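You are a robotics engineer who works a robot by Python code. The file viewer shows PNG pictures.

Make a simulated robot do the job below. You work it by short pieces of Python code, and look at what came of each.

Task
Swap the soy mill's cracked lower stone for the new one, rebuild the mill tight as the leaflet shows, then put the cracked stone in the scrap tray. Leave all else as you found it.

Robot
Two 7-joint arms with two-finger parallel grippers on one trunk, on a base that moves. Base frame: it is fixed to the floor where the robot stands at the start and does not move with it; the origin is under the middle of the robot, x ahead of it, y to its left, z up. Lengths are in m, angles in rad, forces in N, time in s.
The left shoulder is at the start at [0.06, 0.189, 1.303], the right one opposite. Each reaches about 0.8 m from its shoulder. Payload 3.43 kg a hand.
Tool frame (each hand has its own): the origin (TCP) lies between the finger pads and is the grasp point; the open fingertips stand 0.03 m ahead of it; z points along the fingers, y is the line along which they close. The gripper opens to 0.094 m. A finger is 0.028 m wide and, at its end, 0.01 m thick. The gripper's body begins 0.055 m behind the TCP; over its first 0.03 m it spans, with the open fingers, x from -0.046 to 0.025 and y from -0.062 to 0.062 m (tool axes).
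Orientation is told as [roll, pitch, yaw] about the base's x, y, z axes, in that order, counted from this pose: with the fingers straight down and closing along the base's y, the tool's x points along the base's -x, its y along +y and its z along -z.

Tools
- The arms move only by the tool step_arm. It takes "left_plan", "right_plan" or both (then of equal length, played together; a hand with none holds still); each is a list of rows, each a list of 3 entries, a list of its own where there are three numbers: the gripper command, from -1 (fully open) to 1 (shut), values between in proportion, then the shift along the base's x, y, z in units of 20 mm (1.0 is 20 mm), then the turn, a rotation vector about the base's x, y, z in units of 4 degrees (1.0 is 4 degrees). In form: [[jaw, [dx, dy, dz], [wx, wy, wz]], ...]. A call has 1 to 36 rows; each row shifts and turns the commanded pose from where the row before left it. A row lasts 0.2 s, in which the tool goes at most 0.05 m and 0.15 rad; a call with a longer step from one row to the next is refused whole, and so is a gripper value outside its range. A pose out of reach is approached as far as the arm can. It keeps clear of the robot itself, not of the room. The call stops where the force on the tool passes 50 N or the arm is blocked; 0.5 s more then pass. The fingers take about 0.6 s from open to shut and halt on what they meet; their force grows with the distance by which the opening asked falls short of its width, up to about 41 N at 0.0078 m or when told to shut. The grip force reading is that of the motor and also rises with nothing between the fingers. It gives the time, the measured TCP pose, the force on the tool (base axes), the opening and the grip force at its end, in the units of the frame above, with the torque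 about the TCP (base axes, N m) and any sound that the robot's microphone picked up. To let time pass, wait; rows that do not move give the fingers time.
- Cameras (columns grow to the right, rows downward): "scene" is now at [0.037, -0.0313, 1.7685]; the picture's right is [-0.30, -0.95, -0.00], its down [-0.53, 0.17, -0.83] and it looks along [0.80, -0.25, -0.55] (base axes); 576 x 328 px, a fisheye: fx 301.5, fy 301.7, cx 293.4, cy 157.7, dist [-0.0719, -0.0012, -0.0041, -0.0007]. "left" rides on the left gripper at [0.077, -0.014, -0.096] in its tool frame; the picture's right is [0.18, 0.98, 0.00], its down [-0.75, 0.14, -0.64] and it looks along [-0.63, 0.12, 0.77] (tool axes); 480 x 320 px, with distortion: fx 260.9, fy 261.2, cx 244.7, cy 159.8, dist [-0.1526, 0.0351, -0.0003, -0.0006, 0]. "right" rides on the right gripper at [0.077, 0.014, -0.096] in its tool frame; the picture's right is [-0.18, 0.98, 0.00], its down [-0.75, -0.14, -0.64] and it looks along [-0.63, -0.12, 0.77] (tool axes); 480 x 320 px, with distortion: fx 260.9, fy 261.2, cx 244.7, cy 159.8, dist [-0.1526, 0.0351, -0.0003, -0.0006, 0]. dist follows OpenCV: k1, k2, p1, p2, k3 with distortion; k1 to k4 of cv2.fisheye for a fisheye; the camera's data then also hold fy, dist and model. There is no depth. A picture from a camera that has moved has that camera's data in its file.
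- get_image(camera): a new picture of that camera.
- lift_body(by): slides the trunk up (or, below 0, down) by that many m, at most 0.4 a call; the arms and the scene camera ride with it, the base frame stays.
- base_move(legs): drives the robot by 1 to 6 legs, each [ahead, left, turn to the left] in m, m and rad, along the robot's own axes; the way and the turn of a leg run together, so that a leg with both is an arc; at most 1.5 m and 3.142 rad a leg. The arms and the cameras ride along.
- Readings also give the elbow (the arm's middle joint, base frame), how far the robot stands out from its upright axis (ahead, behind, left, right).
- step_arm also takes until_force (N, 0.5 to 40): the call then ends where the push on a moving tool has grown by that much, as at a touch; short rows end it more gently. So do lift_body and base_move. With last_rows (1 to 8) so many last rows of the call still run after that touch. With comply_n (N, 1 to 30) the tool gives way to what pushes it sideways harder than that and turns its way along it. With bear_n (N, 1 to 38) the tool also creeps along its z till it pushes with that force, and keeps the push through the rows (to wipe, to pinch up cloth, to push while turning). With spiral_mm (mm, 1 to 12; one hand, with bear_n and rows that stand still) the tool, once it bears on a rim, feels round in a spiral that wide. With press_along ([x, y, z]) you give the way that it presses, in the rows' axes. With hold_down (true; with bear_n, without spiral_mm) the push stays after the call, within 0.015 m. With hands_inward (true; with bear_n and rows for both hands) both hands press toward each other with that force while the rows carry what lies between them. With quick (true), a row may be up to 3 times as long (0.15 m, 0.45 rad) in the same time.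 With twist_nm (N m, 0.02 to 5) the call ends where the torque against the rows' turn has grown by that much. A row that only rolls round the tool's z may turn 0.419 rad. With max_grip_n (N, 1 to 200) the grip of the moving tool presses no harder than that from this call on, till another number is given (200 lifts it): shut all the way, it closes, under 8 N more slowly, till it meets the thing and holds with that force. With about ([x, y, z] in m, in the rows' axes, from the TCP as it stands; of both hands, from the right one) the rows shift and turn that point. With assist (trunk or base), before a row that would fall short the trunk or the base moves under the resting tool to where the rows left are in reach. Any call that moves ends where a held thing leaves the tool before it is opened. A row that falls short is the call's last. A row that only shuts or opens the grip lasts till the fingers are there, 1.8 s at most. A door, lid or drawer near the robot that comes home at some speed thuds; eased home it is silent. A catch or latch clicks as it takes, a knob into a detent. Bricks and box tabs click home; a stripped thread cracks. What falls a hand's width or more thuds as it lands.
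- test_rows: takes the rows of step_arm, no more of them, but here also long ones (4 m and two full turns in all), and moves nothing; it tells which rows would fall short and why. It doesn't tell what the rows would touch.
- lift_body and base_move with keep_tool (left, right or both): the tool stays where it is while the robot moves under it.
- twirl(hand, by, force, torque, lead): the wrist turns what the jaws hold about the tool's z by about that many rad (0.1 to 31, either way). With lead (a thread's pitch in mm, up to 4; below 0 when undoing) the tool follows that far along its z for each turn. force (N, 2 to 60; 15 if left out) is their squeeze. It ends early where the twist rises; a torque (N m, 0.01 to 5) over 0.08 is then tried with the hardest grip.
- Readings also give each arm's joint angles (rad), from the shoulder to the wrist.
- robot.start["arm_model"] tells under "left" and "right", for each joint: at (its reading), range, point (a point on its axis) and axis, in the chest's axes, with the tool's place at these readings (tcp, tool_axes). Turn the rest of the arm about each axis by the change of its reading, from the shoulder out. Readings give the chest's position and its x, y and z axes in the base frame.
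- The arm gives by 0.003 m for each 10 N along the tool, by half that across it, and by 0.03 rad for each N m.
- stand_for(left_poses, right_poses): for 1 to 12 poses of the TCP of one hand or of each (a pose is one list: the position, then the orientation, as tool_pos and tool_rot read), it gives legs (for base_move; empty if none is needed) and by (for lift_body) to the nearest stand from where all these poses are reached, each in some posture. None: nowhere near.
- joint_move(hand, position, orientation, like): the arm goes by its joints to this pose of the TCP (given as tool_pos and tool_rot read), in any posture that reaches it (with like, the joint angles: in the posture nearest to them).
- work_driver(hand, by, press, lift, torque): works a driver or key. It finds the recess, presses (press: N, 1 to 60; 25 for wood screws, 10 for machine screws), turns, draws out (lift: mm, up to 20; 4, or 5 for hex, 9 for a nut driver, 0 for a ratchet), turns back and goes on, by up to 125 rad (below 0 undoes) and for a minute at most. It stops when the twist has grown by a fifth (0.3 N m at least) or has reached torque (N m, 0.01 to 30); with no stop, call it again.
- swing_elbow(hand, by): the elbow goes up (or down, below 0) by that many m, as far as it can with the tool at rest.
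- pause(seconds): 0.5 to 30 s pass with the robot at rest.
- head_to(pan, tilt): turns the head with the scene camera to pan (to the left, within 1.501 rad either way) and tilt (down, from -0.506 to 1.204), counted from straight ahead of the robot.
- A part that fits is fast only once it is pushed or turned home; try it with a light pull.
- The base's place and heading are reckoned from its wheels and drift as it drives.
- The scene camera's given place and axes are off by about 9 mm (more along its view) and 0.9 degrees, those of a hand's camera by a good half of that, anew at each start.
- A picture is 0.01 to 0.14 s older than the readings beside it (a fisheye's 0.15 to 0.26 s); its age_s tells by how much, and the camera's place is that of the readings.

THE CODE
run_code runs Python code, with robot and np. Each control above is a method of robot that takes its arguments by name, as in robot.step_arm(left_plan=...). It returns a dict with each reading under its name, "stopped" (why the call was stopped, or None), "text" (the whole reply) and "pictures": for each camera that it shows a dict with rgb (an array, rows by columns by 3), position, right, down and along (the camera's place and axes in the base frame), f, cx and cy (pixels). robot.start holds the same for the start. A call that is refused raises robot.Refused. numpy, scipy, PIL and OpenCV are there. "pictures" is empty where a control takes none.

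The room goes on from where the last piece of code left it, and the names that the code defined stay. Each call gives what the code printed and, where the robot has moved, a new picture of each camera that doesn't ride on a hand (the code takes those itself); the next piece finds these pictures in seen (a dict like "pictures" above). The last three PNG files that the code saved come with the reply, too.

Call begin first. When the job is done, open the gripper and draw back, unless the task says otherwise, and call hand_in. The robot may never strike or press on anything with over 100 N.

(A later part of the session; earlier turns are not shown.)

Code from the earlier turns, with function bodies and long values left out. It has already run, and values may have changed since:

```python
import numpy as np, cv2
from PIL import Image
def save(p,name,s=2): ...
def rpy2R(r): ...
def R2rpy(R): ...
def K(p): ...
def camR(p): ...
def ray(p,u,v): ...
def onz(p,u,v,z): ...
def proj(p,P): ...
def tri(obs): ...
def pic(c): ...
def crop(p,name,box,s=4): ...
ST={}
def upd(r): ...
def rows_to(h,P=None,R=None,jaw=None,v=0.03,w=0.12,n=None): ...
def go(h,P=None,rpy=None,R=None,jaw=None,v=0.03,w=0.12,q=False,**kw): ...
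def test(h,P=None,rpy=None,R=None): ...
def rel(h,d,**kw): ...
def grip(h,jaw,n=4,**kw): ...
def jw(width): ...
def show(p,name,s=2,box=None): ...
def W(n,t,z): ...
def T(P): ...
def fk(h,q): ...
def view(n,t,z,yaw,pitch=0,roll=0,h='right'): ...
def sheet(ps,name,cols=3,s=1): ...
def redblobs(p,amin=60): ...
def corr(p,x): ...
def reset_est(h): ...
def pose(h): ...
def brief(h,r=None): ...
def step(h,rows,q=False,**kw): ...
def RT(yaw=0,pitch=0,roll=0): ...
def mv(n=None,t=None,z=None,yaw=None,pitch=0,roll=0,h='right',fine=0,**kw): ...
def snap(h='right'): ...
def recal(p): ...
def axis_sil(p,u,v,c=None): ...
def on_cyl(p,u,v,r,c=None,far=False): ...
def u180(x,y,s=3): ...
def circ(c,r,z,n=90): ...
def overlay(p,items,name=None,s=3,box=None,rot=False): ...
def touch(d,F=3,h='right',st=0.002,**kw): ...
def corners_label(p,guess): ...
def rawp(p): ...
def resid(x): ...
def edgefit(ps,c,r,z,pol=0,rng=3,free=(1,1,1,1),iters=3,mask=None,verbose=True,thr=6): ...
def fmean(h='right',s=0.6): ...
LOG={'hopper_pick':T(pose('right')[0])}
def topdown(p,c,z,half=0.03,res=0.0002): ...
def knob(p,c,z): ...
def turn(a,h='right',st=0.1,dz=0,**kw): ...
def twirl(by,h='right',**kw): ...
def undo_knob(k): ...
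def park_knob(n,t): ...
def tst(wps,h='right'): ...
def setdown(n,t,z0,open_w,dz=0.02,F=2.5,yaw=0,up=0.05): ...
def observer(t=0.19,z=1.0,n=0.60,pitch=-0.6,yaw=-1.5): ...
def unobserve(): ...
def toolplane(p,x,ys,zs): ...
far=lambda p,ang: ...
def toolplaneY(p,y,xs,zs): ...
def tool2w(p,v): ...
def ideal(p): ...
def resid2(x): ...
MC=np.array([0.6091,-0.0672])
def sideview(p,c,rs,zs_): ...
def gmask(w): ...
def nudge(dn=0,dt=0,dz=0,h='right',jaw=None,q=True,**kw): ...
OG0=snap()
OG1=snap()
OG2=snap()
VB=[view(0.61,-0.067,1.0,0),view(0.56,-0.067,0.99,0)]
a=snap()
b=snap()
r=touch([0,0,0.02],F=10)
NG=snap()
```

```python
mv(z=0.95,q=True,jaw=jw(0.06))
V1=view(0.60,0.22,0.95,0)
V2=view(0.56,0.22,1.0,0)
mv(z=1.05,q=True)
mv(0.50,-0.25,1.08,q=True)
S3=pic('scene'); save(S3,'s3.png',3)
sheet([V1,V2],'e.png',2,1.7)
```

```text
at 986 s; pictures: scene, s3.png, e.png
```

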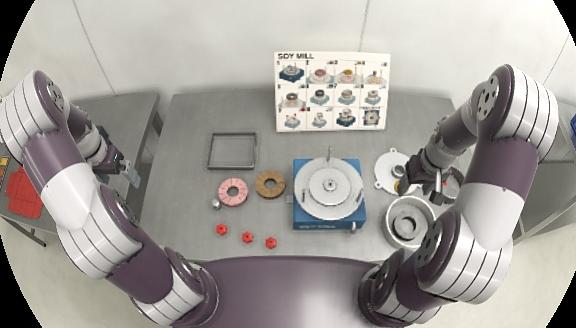

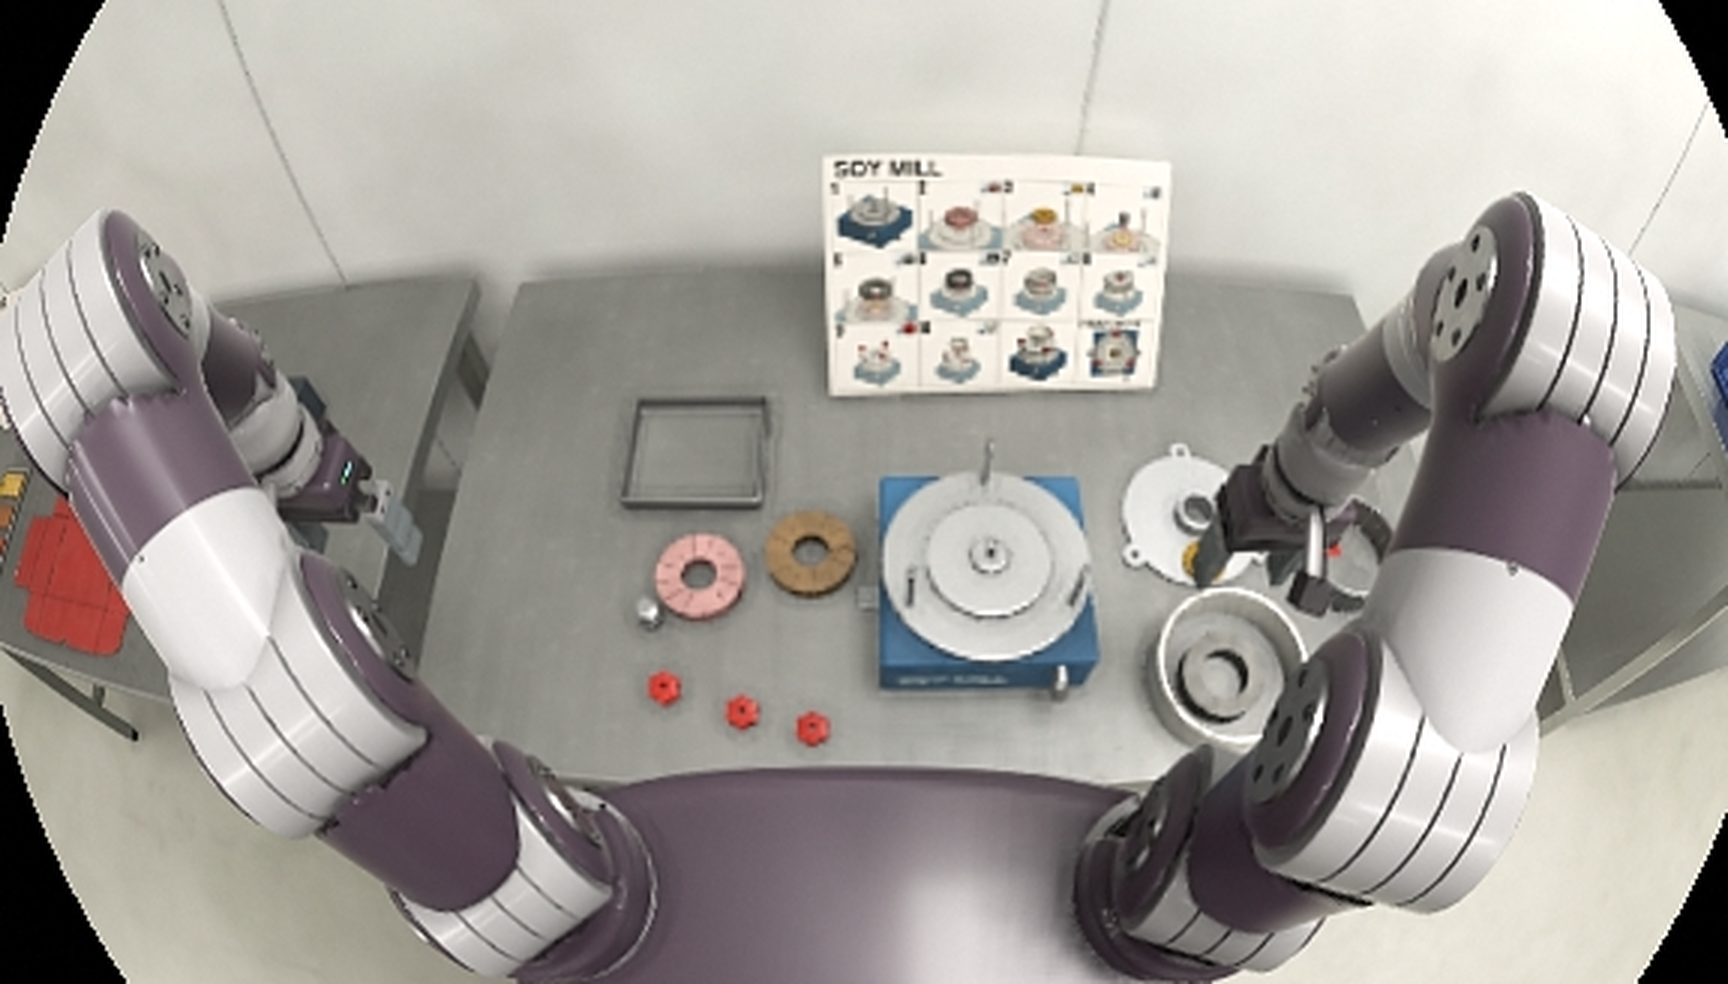

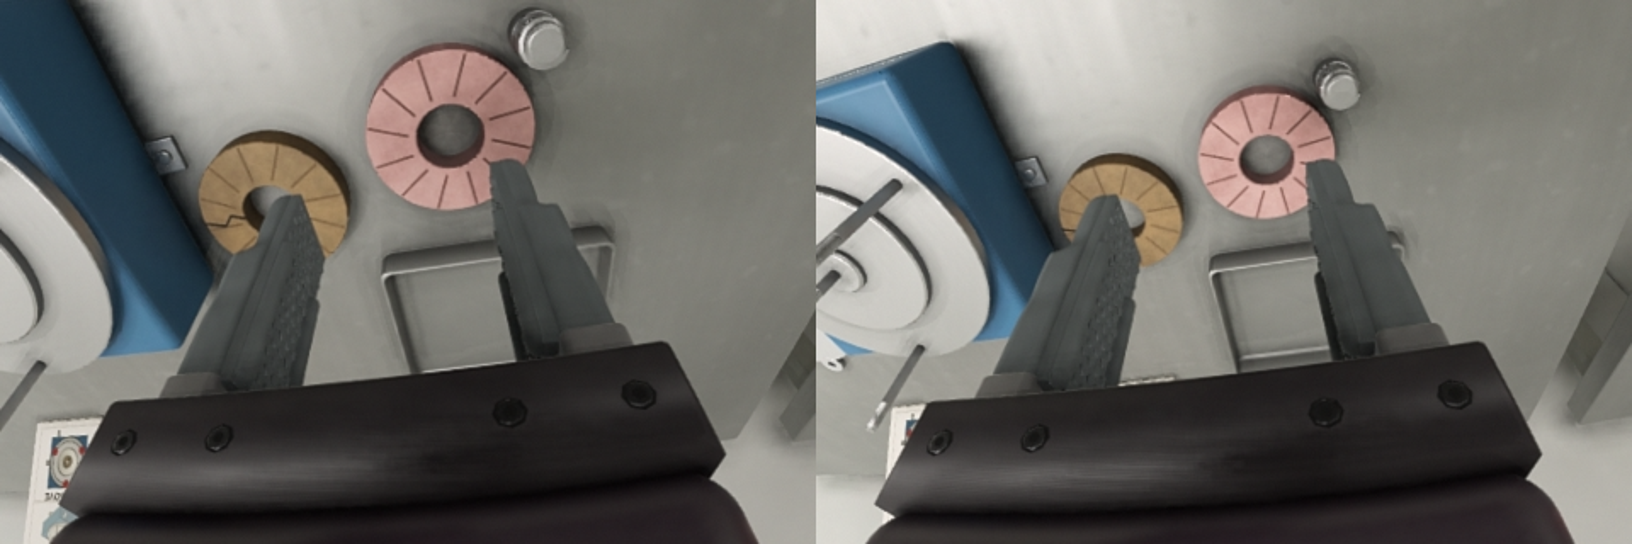

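```python
GM=gmask(0.06)
c0=T(onz(V1,265,79,0.7985))[:2]; print(c0)
g2=edgefit([V1,V2],c0,0.0204,0.7985,pol=1,rng=3,free=(1,1,1,0))
g1=edgefit([V1,V2],g2[:2],0.0494,0.7985,pol=0,rng=2,free=(1,1,1,0),mask=lambda p,an:np.cos(an)>-0.5)
NS=g2[:2]
mv(0.58,0.05,1.05,q=True)
mv(NS[0],NS[1]-0.0322,0.97,yaw=0,jaw=jw(0.041),q=True)
mv(NS[0],NS[1]-0.0322,0.84,yaw=0,fine=2)
a=snap(); GM=gmask(0.041)
g3=edgefit([a],NS,0.0204,0.7985,pol=1,rng=3,free=(1,1,0,0))
overlay(a,[circ(NS,0.0204,0.7985),circ(NS,0.0494,0.7985)],'e.png',s=3)
```

```text
[0.62675583 0.24120524]
fit c,r,z [0.6283 0.2403 0.0201 0.7985] n 239 med 0.27
fit c,r,z [0.6287 0.2403 0.0496 0.7985] n 119 med 0.49
t=993.6 r ntz=[0.6287 0.2074 0.84  ] est=[0.6285 0.2079 0.84  ] rpy=[-0.001  0.006 -0.002] F=[ 0.3 -0.3 -0.6] M=[-0.04  0.01  0.  ] w=0.0413 gf=0.0
fit c,r,z [0.6284 0.2407 0.0204 0.7985] n 88 med 0.28
at 994 s; pictures: scene, e.png
```

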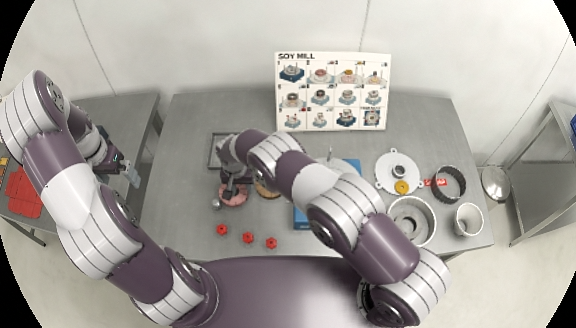

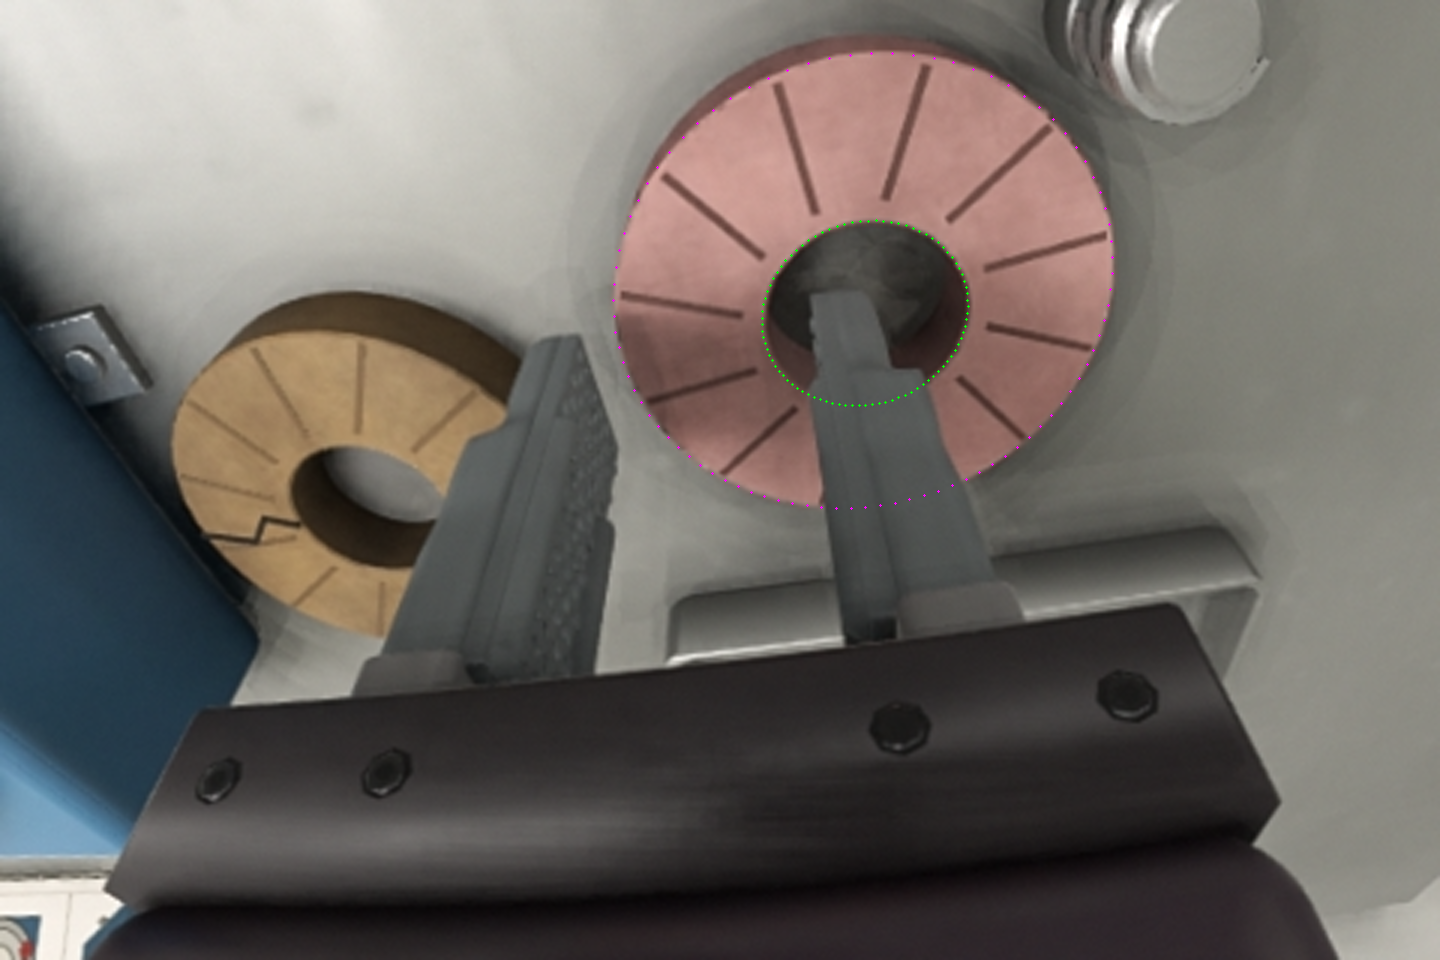

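```python
r=touch([0,0,-0.0185],F=3,st=0.0015); assert not r['stopped']
b=snap()
grip('right',1,n=4); print(fmean())
assert ST['right_grip_width']>0.03
LOG['new_pick']=T(pose('right')[0])
NG0=snap()
r=touch([0,0,0.03],F=10); print(fmean())
NG=snap()
sheet([b,NG],'e.png',2,1.7)
```

```text
t=996.4 r ntz=[0.6289 0.2083 0.8232] est=[0.6286 0.208  0.8221] rpy=[-0.001  0.006 -0.002] F=[-0.4  0.6 -0.3] M=[ 0.01 -0.02  0.02] w=0.0413 gf=0.0
t=997.6 r ntz=[0.6288 0.2083 0.8233] est=[0.6287 0.2081 0.8225] rpy=[-0.006  0.004  0.002] F=[ 0.4 -1.4  1.7] M=[-0.21  0.03  0.05] w=0.0344 gf=40.8
(array([ 0.86, -0.33, -0.1 ]), array([-0.102, -0.132,  0.01 ]))
t=1001.7 r ntz=[0.6287 0.2098 0.8524] est=[0.6287 0.2087 0.8525] rpy=[-0.007  0.006 -0.   ] F=[-0.3 -0.6 -2.1] M=[-0.07 -0.01 -0.01] w=0.0344 gf=41.2
(array([-0.13,  0.06, -3.2 ]), array([-0.12 , -0.021,  0.01 ]))
at 1002 s; pictures: scene, e.png
```

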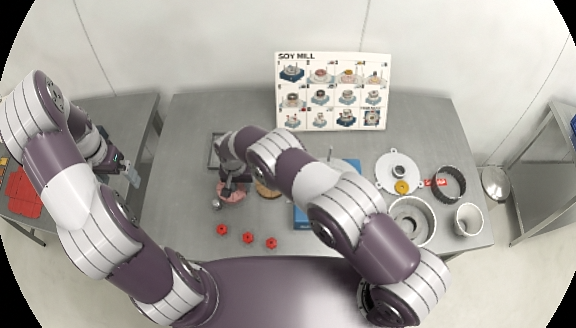

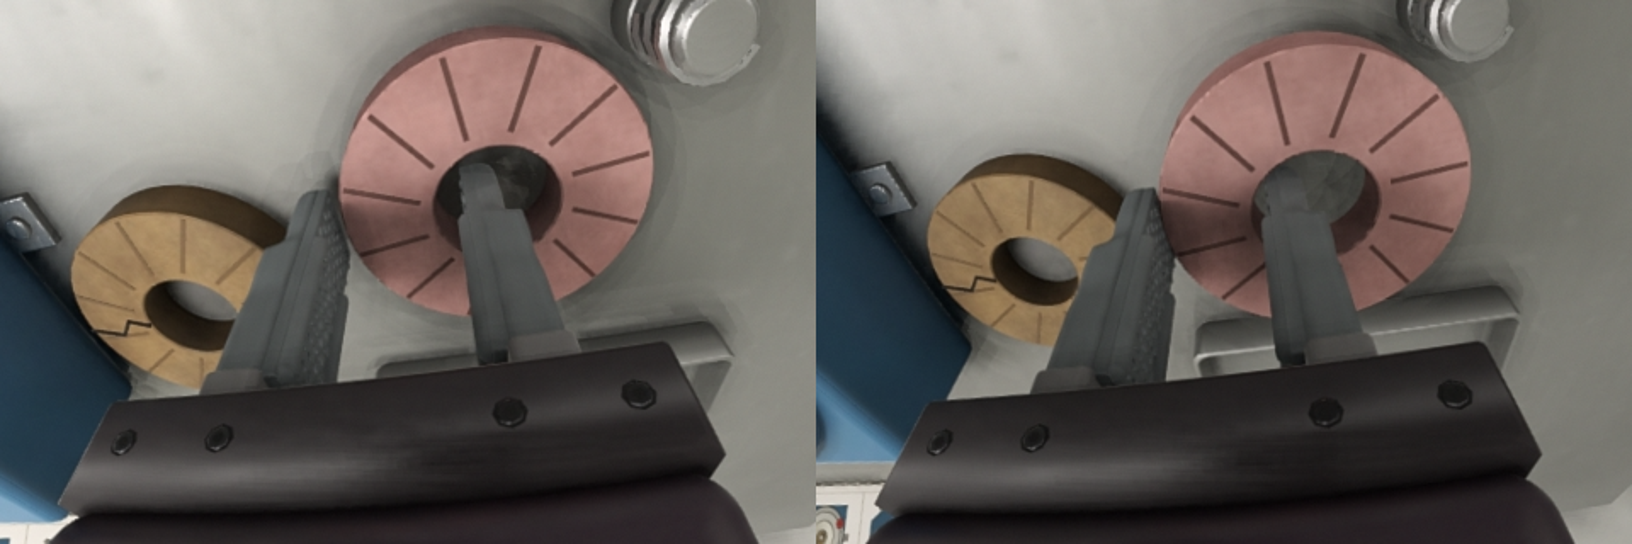

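```python
GM=gmask(0.0344)
tp=T(NG['tp'])
x=edgefit([NG],(tp[0],tp[1]+0.0322),0.0204,tp[2]-0.0228-0.0015,pol=1,rng=3,free=(1,1,0,0)); print('in hand',(x[:2]-tp[:2]).round(4))
mv(z=1.02,q=True,v=0.02)
mv(MC[0],MC[1]-0.033,1.02,yaw=0,q=True,v=0.015)
mv(MC[0],MC[1]-0.033,0.968,yaw=0,fine=2,v=0.015)
a=snap(); 
overlay(a,[circ(MC,0.004,0.916),circ(MC,0.0175,0.883),circ(MC,0.063,0.876)],'e.png',s=3)
```

```text
fit c,r,z [0.6285 0.2404 0.0204 0.8282] n 66 med 0.27
in hand [-0.0002  0.0317]
t=1011.9 r ntz=[ 0.6101 -0.099   0.9669] est=[ 0.6095 -0.0998  0.9676] rpy=[-0.001 -0.003  0.001] F=[-0.1 -0.  -3.5] M=[-0.12 -0.01  0.  ] w=0.0344 gf=41.4
at 1012 s; pictures: scene, e.png
```

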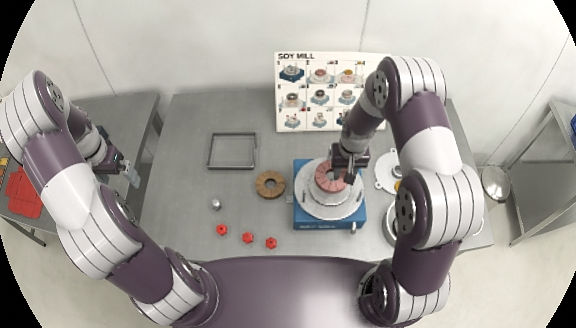

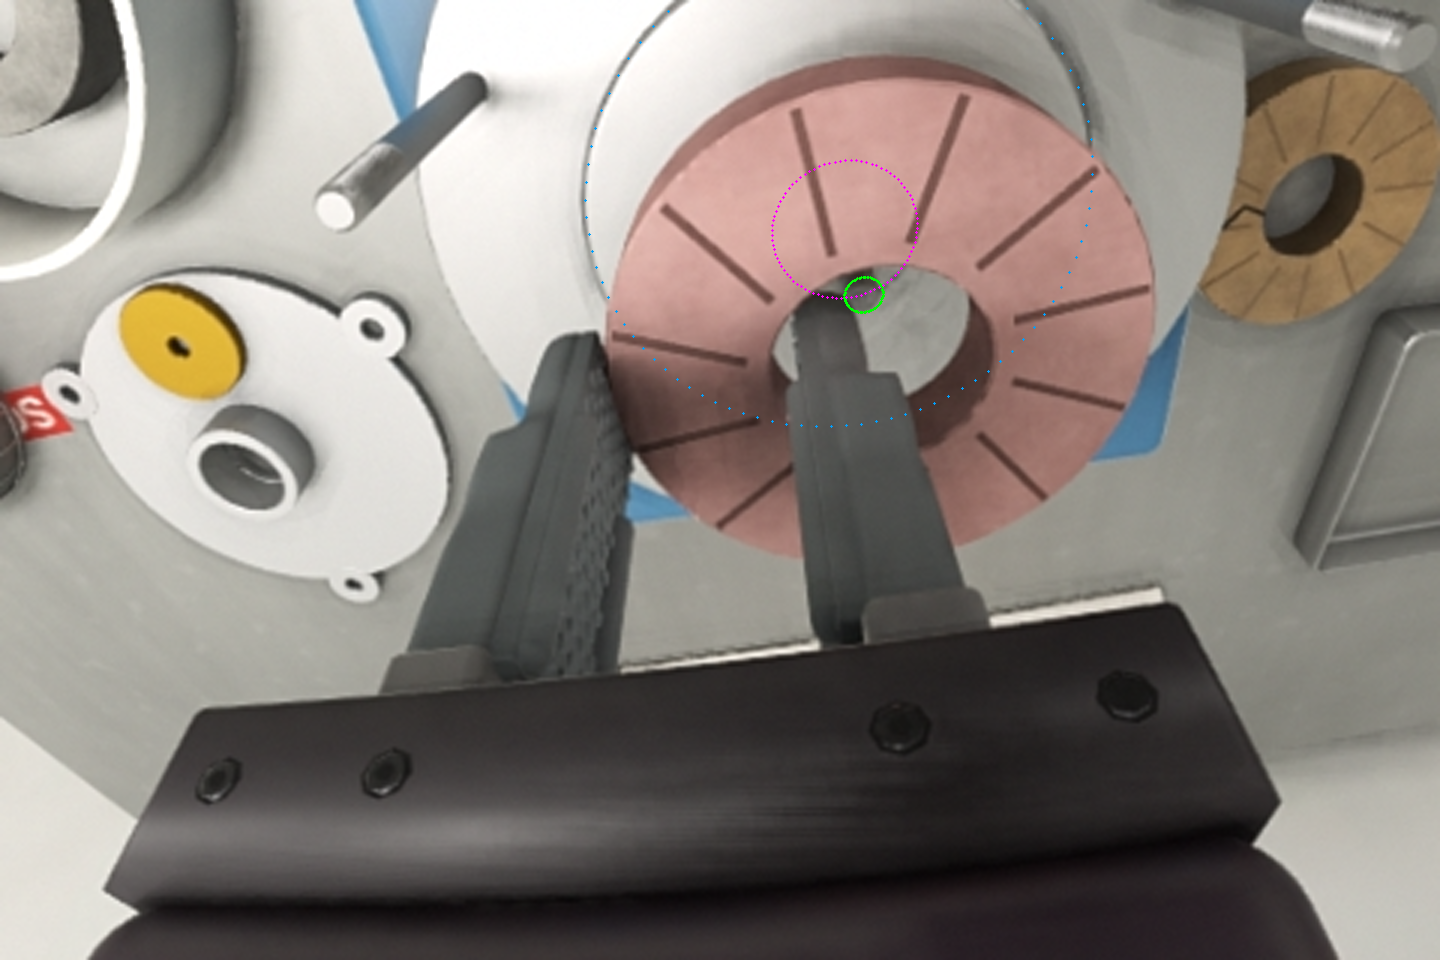

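```python
r=touch([0,0,-0.052],F=3,st=0.0015); print(fmean())
b=snap(); save(b,'e.png',3)
```

```text
t=1019.3 r ntz=[ 0.6088 -0.1011  0.9209] est=[ 0.6088 -0.1011  0.9209] rpy=[-0.002 -0.003  0.001] F=[ 0.5  0.4 -2.8] M=[-0.15  0.02  0.02] w=0.0344 gf=41.3 STOP:stopped in row 35 (right hand): the force on the tool changed by as much as was asked; the commanded pose now lies on the row's line, as far along as the tool got
   | stopped in row 35 (right hand): the force on the tool changed by as much as was asked; the commanded pose now lies on the row's line, as far along as the tool got
(array([ 0.06,  0.13, -2.  ]), array([-0.097,  0.093, -0.01 ]))
at 1020 s; pictures: scene, e.png
```

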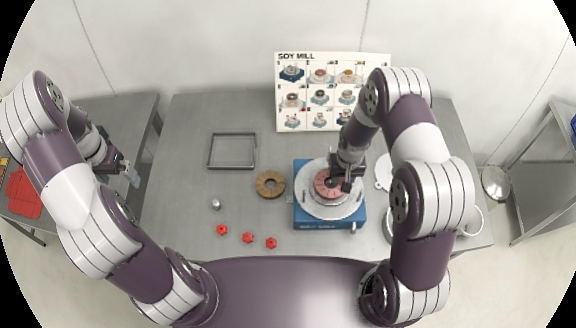

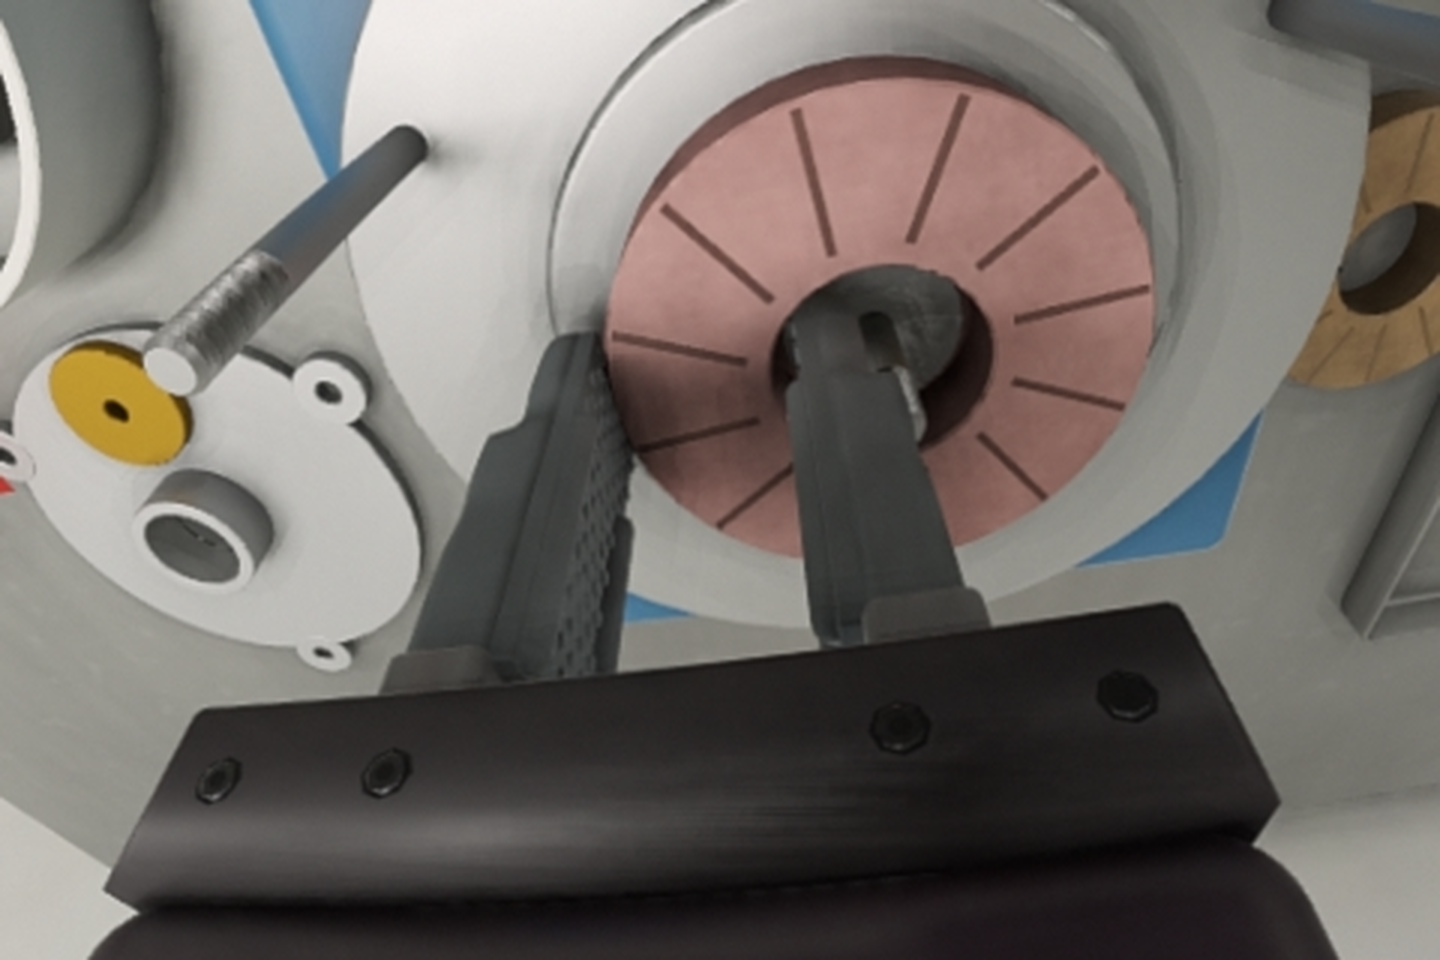

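```python
nudge(dt=0.001,q=False)
nudge(dz=-0.0005)
grip('right',jw(0.0378),n=4); print(fmean())
r=touch([0,0,0.035],F=4,st=0.0015); print(fmean())
mv(z=1.0,q=True,jaw=jw(0.06))
VC2=[view(0.62,-0.067,1.0,0),view(0.57,-0.067,0.99,0),view(0.60,-0.08,0.99,1.4)]
GM=gmask(0.06)
k2=edgefit(VC2,MC,0.02,0.896,pol=0,rng=3,free=(1,1,1,1))
k3=edgefit(VC2,MC,0.0038,0.917,pol=-1,rng=2,free=(1,1,1,1))
Image.fromarray(np.hstack([overlay(p,[circ(f[:2],f[2],f[3]) for f in (k2,k3)],s=4,box=(int(u)-75,max(0,int(v)-75),int(u)+75,max(0,int(v)-75)+150)) for p in VC2 for u,v in proj(p,W(*MC,0.90))])).save('e.png')
```

```text
t=1020.2 r ntz=[ 0.6096 -0.0996  0.9206] est=[ 0.6091 -0.0999  0.9208] rpy=[-0.002 -0.003  0.001] F=[-1.1 -0.2 -3. ] M=[-0.12 -0.04 -0.04] w=0.0344 gf=40.9
t=1021.8 r ntz=[ 0.61   -0.0998  0.9199] est=[ 0.6094 -0.0999  0.9203] rpy=[-0.006  0.     0.002] F=[-0.3 -5.8  2.6] M=[-0.05  0.02  0.  ] w=0.0374 gf=0.1
(array([-0.56, -5.61,  2.3 ]), array([-0.038, -0.013,  0.05 ]))
t=1023.5 r ntz=[ 0.61   -0.1     0.9199] est=[ 0.61   -0.1     0.9199] rpy=[-0.006  0.     0.002] F=[-0.4 -2.1  0.2] M=[-0.08  0.    0.  ] w=0.0378 gf=0.0 STOP:stopped in row 3 (right hand): the force on the tool changed by as much as was asked; the commanded pose now lies on the row's line, as far along as the tool got
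   | stopped in row 3 (right hand): the force on the tool changed by as much as was asked; the commanded pose now lies on the row's line, as far along as the tool got
(array([-0.42, -4.82, -0.2 ]), array([-0.102,  0.017,  0.   ]))
t=1024.8 r ntz=[ 0.6082 -0.1054  0.9222] est=[ 0.6082 -0.1054  0.9222] rpy=[-0.019  0.001 -0.   ] F=[-0.8 -2.2 -0.8] M=[-0.02 -0.01  0.04] w=0.0464 gf=0.0 STOP:stopped in row 2 (right hand): the force on the tool passed its limit at 62 N (the readings are from after the stop); the commanded pose is now the measured one
   | stops so far: 1, the hardest at 62 N
   | stopped in row 2 (right hand): the force on the tool passed its limit at 62 N (the readings are from after the stop); the commanded pose is now the measured one
t=1026.3 r ntz=[ 0.6086 -0.1098  0.9335] est=[ 0.6086 -0.1098  0.9335] rpy=[-0.042  0.01  -0.008] F=[-0.3 -0.1  0.2] M=[-0.01  0.01 -0.03] w=0.055 gf=0.2 STOP:stopped in row 3 (right hand): the force on the tool passed its limit at 64 N (the readings are from after the stop); the commanded pose is now the measured one
   | stops so far: 2, the hardest at 64 N
   | stopped in row 3 (right hand): the force on the tool passed its limit at 64 N (the readings are from after the stop); the commanded pose is now the measured one
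t=1027.9 r ntz=[ 0.6005 -0.1068  0.946 ] est=[ 0.6005 -0.1068  0.946 ] rpy=[-0.073 -0.006 -0.032] F=[ 0.2 -0.3 -0.1] M=[-0.04 -0.   -0.03] w=0.0543 gf=0.1 STOP:stopped in row 3 (right hand): the force on the tool passed its limit at 60 N (the readings are from after the stop); the commanded pose is now the measured one
   | stops so far: 3, the hardest at 64 N
   | stopped in row 3 (right hand): the force on the tool passed its limit at 60 N (the readings are from after the stop); the commanded pose is now the measured one
t=1030.2 r ntz=[ 0.613  -0.107   0.9491] est=[ 0.613  -0.107   0.9491] rpy=[-0.097 -0.007  0.376] F=[ 6.2 -7.  -2.5] M=[-0.29 -0.2  -0.17] w=0.0537 gf=0.1 STOP:stopped in row 5 (right hand): the force on the tool passed its limit at 56 N (the readings are from after the stop); the commanded pose is now the measured one
   | stops so far: 4, the hardest at 64 N
   | stopped in row 5 (right hand): the force on the tool passed its limit at 56 N (the readings are from after the stop); the commanded pose is now the measured one
fit c,r,z [ 0.6084 -0.0684  0.0201  0.8969] n 240 med 0.26
numpy/_core/fromnumeric.py:3860: RuntimeWarning: Mean of empty slice.
  return _methods._mean(a, axis=axis, dtype=dtype,
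numpy/_core/_methods.py:144: RuntimeWarning: invalid value encountered in scalar divide
  ret = ret.dtype.type(ret / rcount)
fit c,r,z [ 0.6091 -0.0672  0.0038  0.917 ] n 0 med nan
at 1031 s; hardest force stop 64 N; pictures: scene, e.png
```

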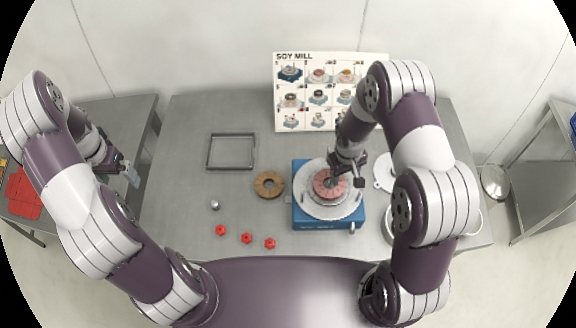

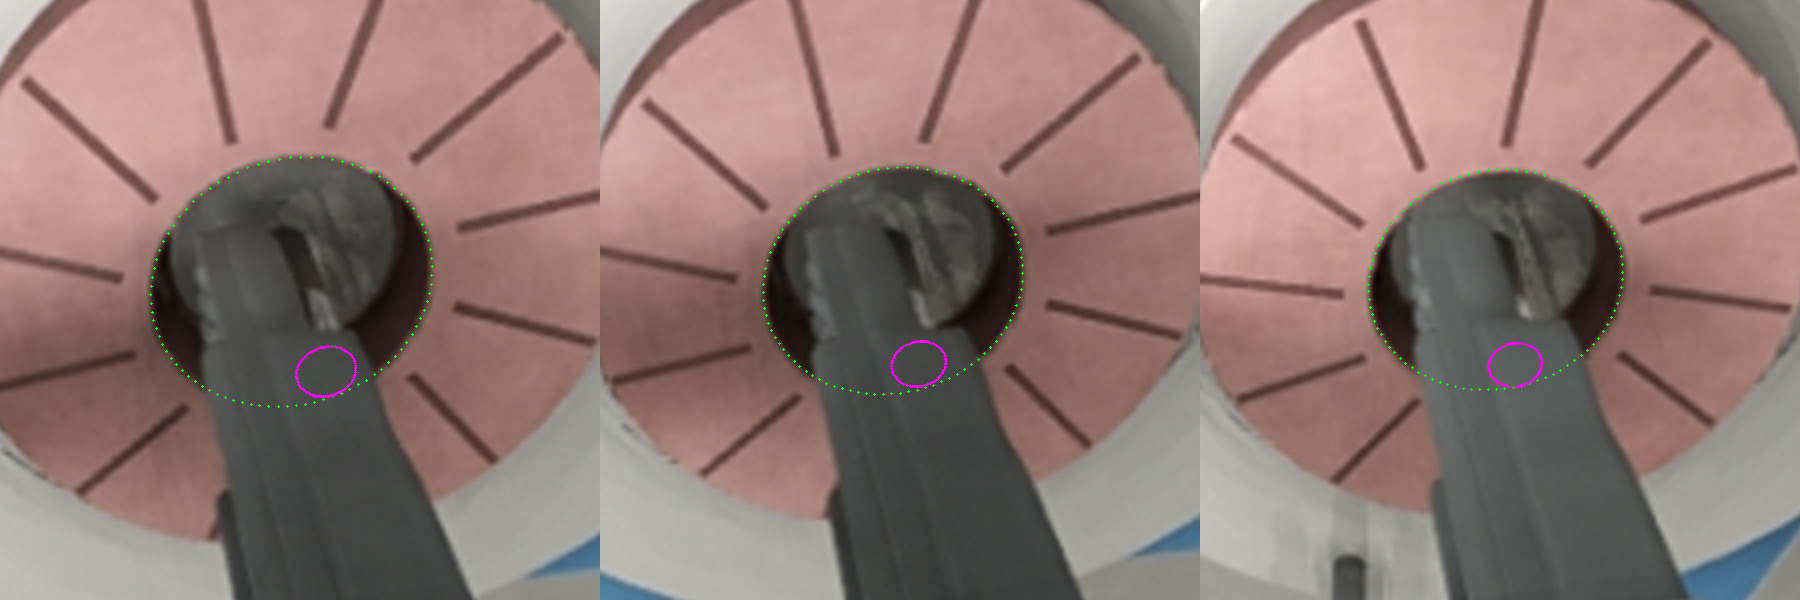

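```python
_step=step
def step(h,rows,q=False,ok=False,**kw):
    r=_step(h,rows,q=q,**kw)
    if not ok and not any(k in kw for k in('until_force','twist_nm','spiral_mm')) and (r['stopped'] or r['short']): raise RuntimeError('unexpected stop/short')
    return r
def free(d,F=4,st=0.003,**kw):
    r=touch(d,F=F,st=st,**kw)
    if r['stopped'] or r['short']: raise RuntimeError('touched in a free move')
    return r
grip('right',jw(0.044),n=3); print(fmean())
free([0,0,0.03],F=6,st=0.002)
a=snap(); save(a,'e.png',3)
```

```text
t=1031.7 r ntz=[ 0.6107 -0.1071  0.949 ] est=[ 0.6122 -0.107   0.9491] rpy=[-0.081 -0.007  0.376] F=[0.2 0.8 0.1] M=[ 0.05 -0.01  0.04] w=0.0442 gf=0.1
   | stops so far: 4, the hardest at 64 N
(array([-0.09, -0.35, -0.2 ]), array([ 0.003, -0.009,  0.   ]))
t=1035.7 r ntz=[ 0.6115 -0.1072  0.9811] est=[ 0.6119 -0.1071  0.9798] rpy=[-0.081 -0.009  0.376] F=[-0.2  0.5  0.8] M=[ 0.05  0.02 -0.01] w=0.0442 gf=0.1
   | stops so far: 4, the hardest at 64 N
at 1036 s; pictures: scene, e.png
```

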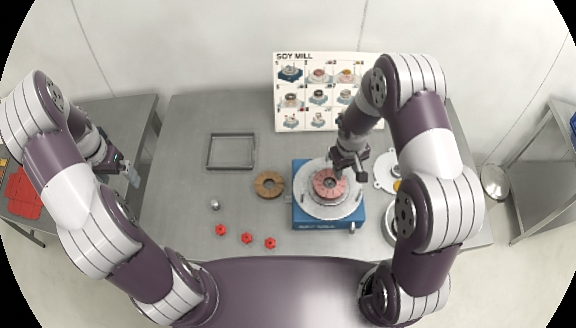

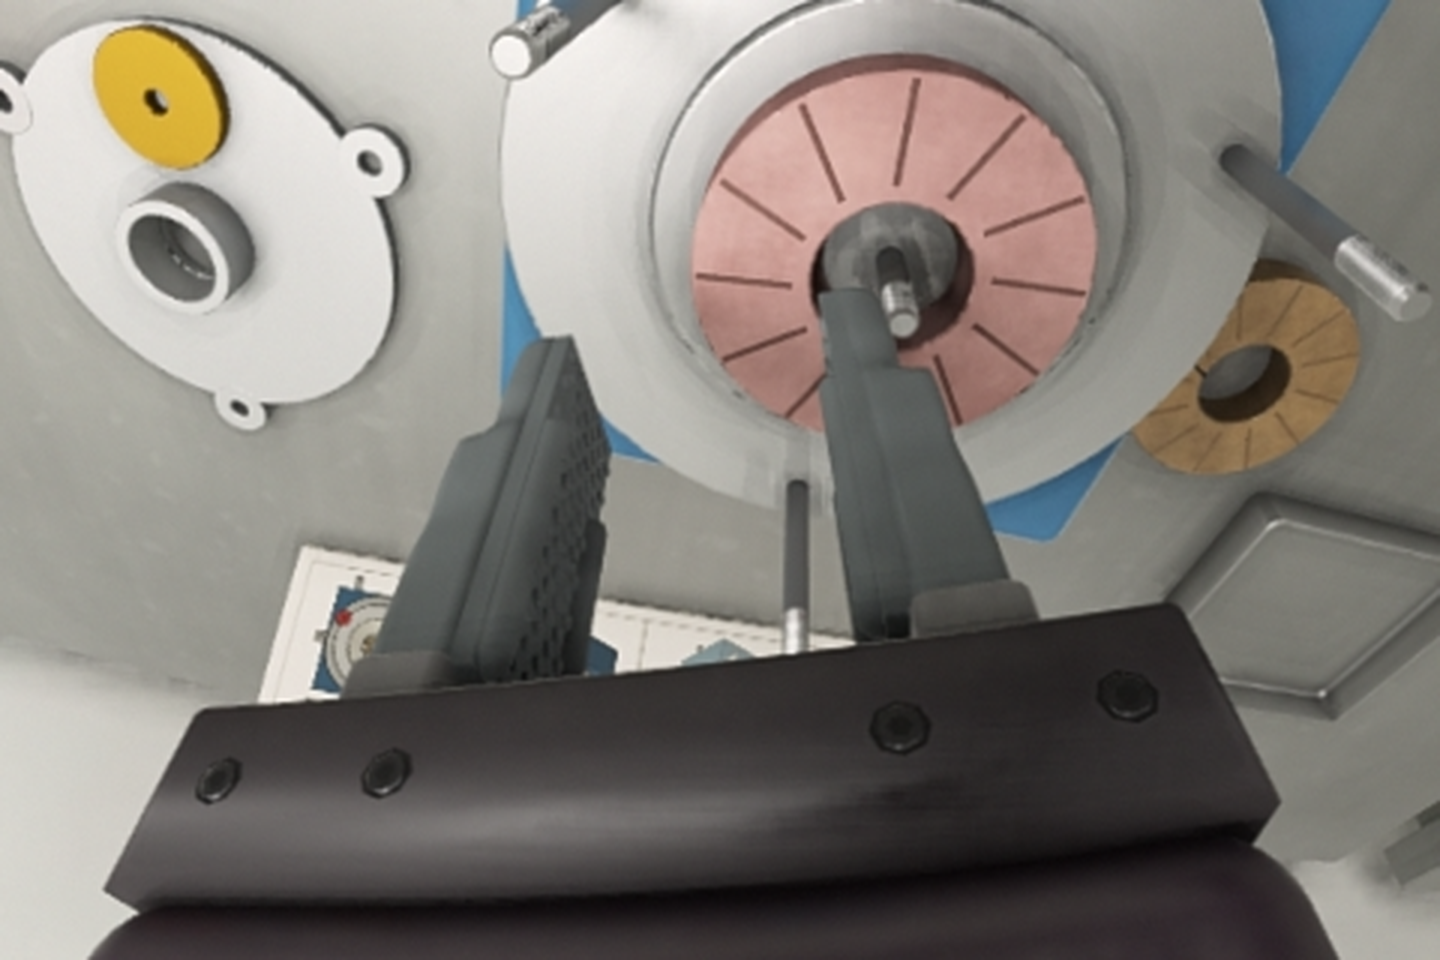

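```python
print(ST['robot x, y, heading'],ST['chest position'],ST['chest axes'])
mv(z=1.01,q=True); mv(yaw=0,jaw=jw(0.06),q=True)
VC2=[view(0.62,-0.067,1.0,0),view(0.57,-0.067,0.99,0),view(0.60,-0.08,0.99,1.4),view(0.60,-0.055,0.99,-1.4)]
GM=gmask(0.06)
k2=edgefit(VC2,MC,0.02,0.896,pol=0,rng=3,free=(1,1,1,1))
k3=edgefit(VC2,MC,0.0035,0.916,pol=-1,rng=2,free=(1,1,1,1))
k1=edgefit(VC2,k2[:2],0.0494,0.896,pol=0,rng=2,free=(1,1,1,1))
k4=edgefit(VC2,MC,0.063,0.876,pol=0,rng=3,free=(1,1,1,1))
ims=[overlay(p,[circ(f[:2],f[2],f[3]) for f in (k2,k3,k1,k4)],s=4,box=(int(u)-90,max(0,int(v)-75),int(u)+90,max(0,int(v)-75)+150)) for p in VC2 for u,v in proj(p,W(*MC,0.90))]
Image.fromarray(np.vstack([np.hstack(ims[:2]),np.hstack(ims[2:])])).save('e.png')
```

```text
[0.191, -0.0069, -0.347] [0.1925, -0.0062, 1.2471] [[0.9404, -0.34, -0.0014], [0.34, 0.9404, -0.0008], [0.0016, 0.0003, 1.0]]
fit c,r,z [ 0.6095 -0.0683  0.0202  0.8956] n 475 med 0.25
fit c,r,z [ 0.6098 -0.0673  0.003   0.9164] n 461 med 0.27
fit c,r,z [ 0.6096 -0.0683  0.0496  0.8957] n 349 med 0.25
fit c,r,z [ 0.6095 -0.0677  0.0627  0.8771] n 334 med 0.67
at 1049 s; pictures: scene, e.png
```

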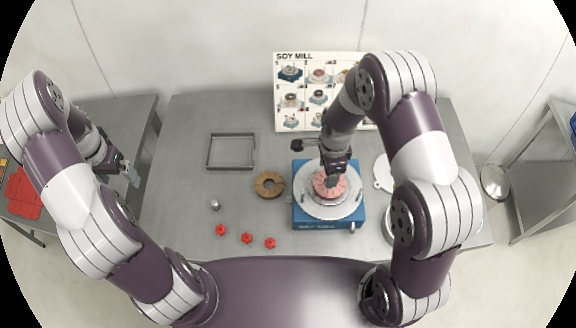

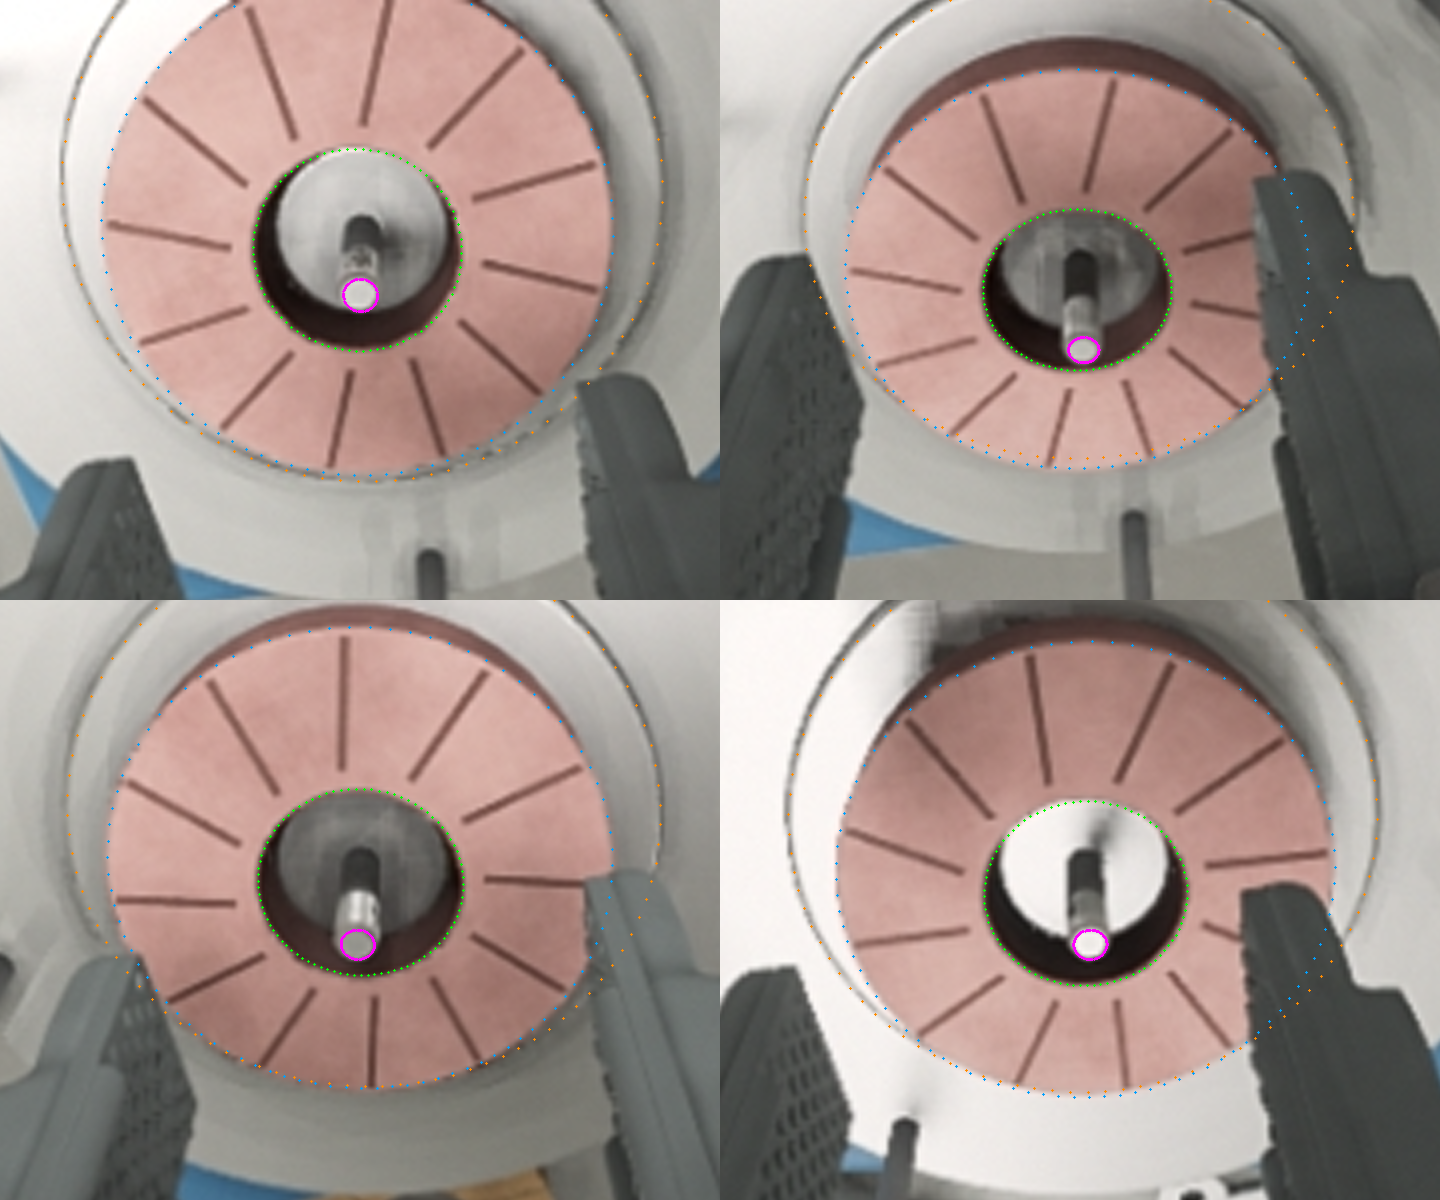

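```python
MC=np.array([0.6094,-0.0673])
mv(z=1.02,q=True); mv(0.62,-0.2,1.02,yaw=0,jaw=jw(0.066),q=True,w=0.14)
mv(0.64,-0.336,1.0,q=True)
V1=view(0.64,-0.336,0.88,0)
GM=gmask(0.066)
x=edgefit([V1],(0.641,-0.336),0.0268,0.7945,pol=0,rng=3,free=(1,1,1,0))
mv(x[0],x[1],0.84,yaw=0,fine=2)
a=snap()
y=edgefit([a],x[:2],0.0268,0.7945,pol=0,rng=3,free=(1,1,1,0))
Image.fromarray(np.hstack([overlay(p,[circ(f[:2],f[2],f[3])],s=2) for p,f in((V1,x),(a,y))])).save('e.png')
```

```text
fit c,r,z [ 0.6394 -0.3359  0.0272  0.7945] n 120 med 0.28
t=1057.4 r ntz=[ 0.6388 -0.3355  0.84  ] est=[ 0.6392 -0.3358  0.84  ] rpy=[ 0.006 -0.006  0.004] F=[-0.2  0.2  0.4] M=[ 0.03 -0.02  0.  ] w=0.0661 gf=0.0
   | stops so far: 4, the hardest at 64 N
fit c,r,z [ 0.6397 -0.3361  0.0264  0.7945] n 96 med 0.36
at 1057 s; pictures: scene, e.png
```

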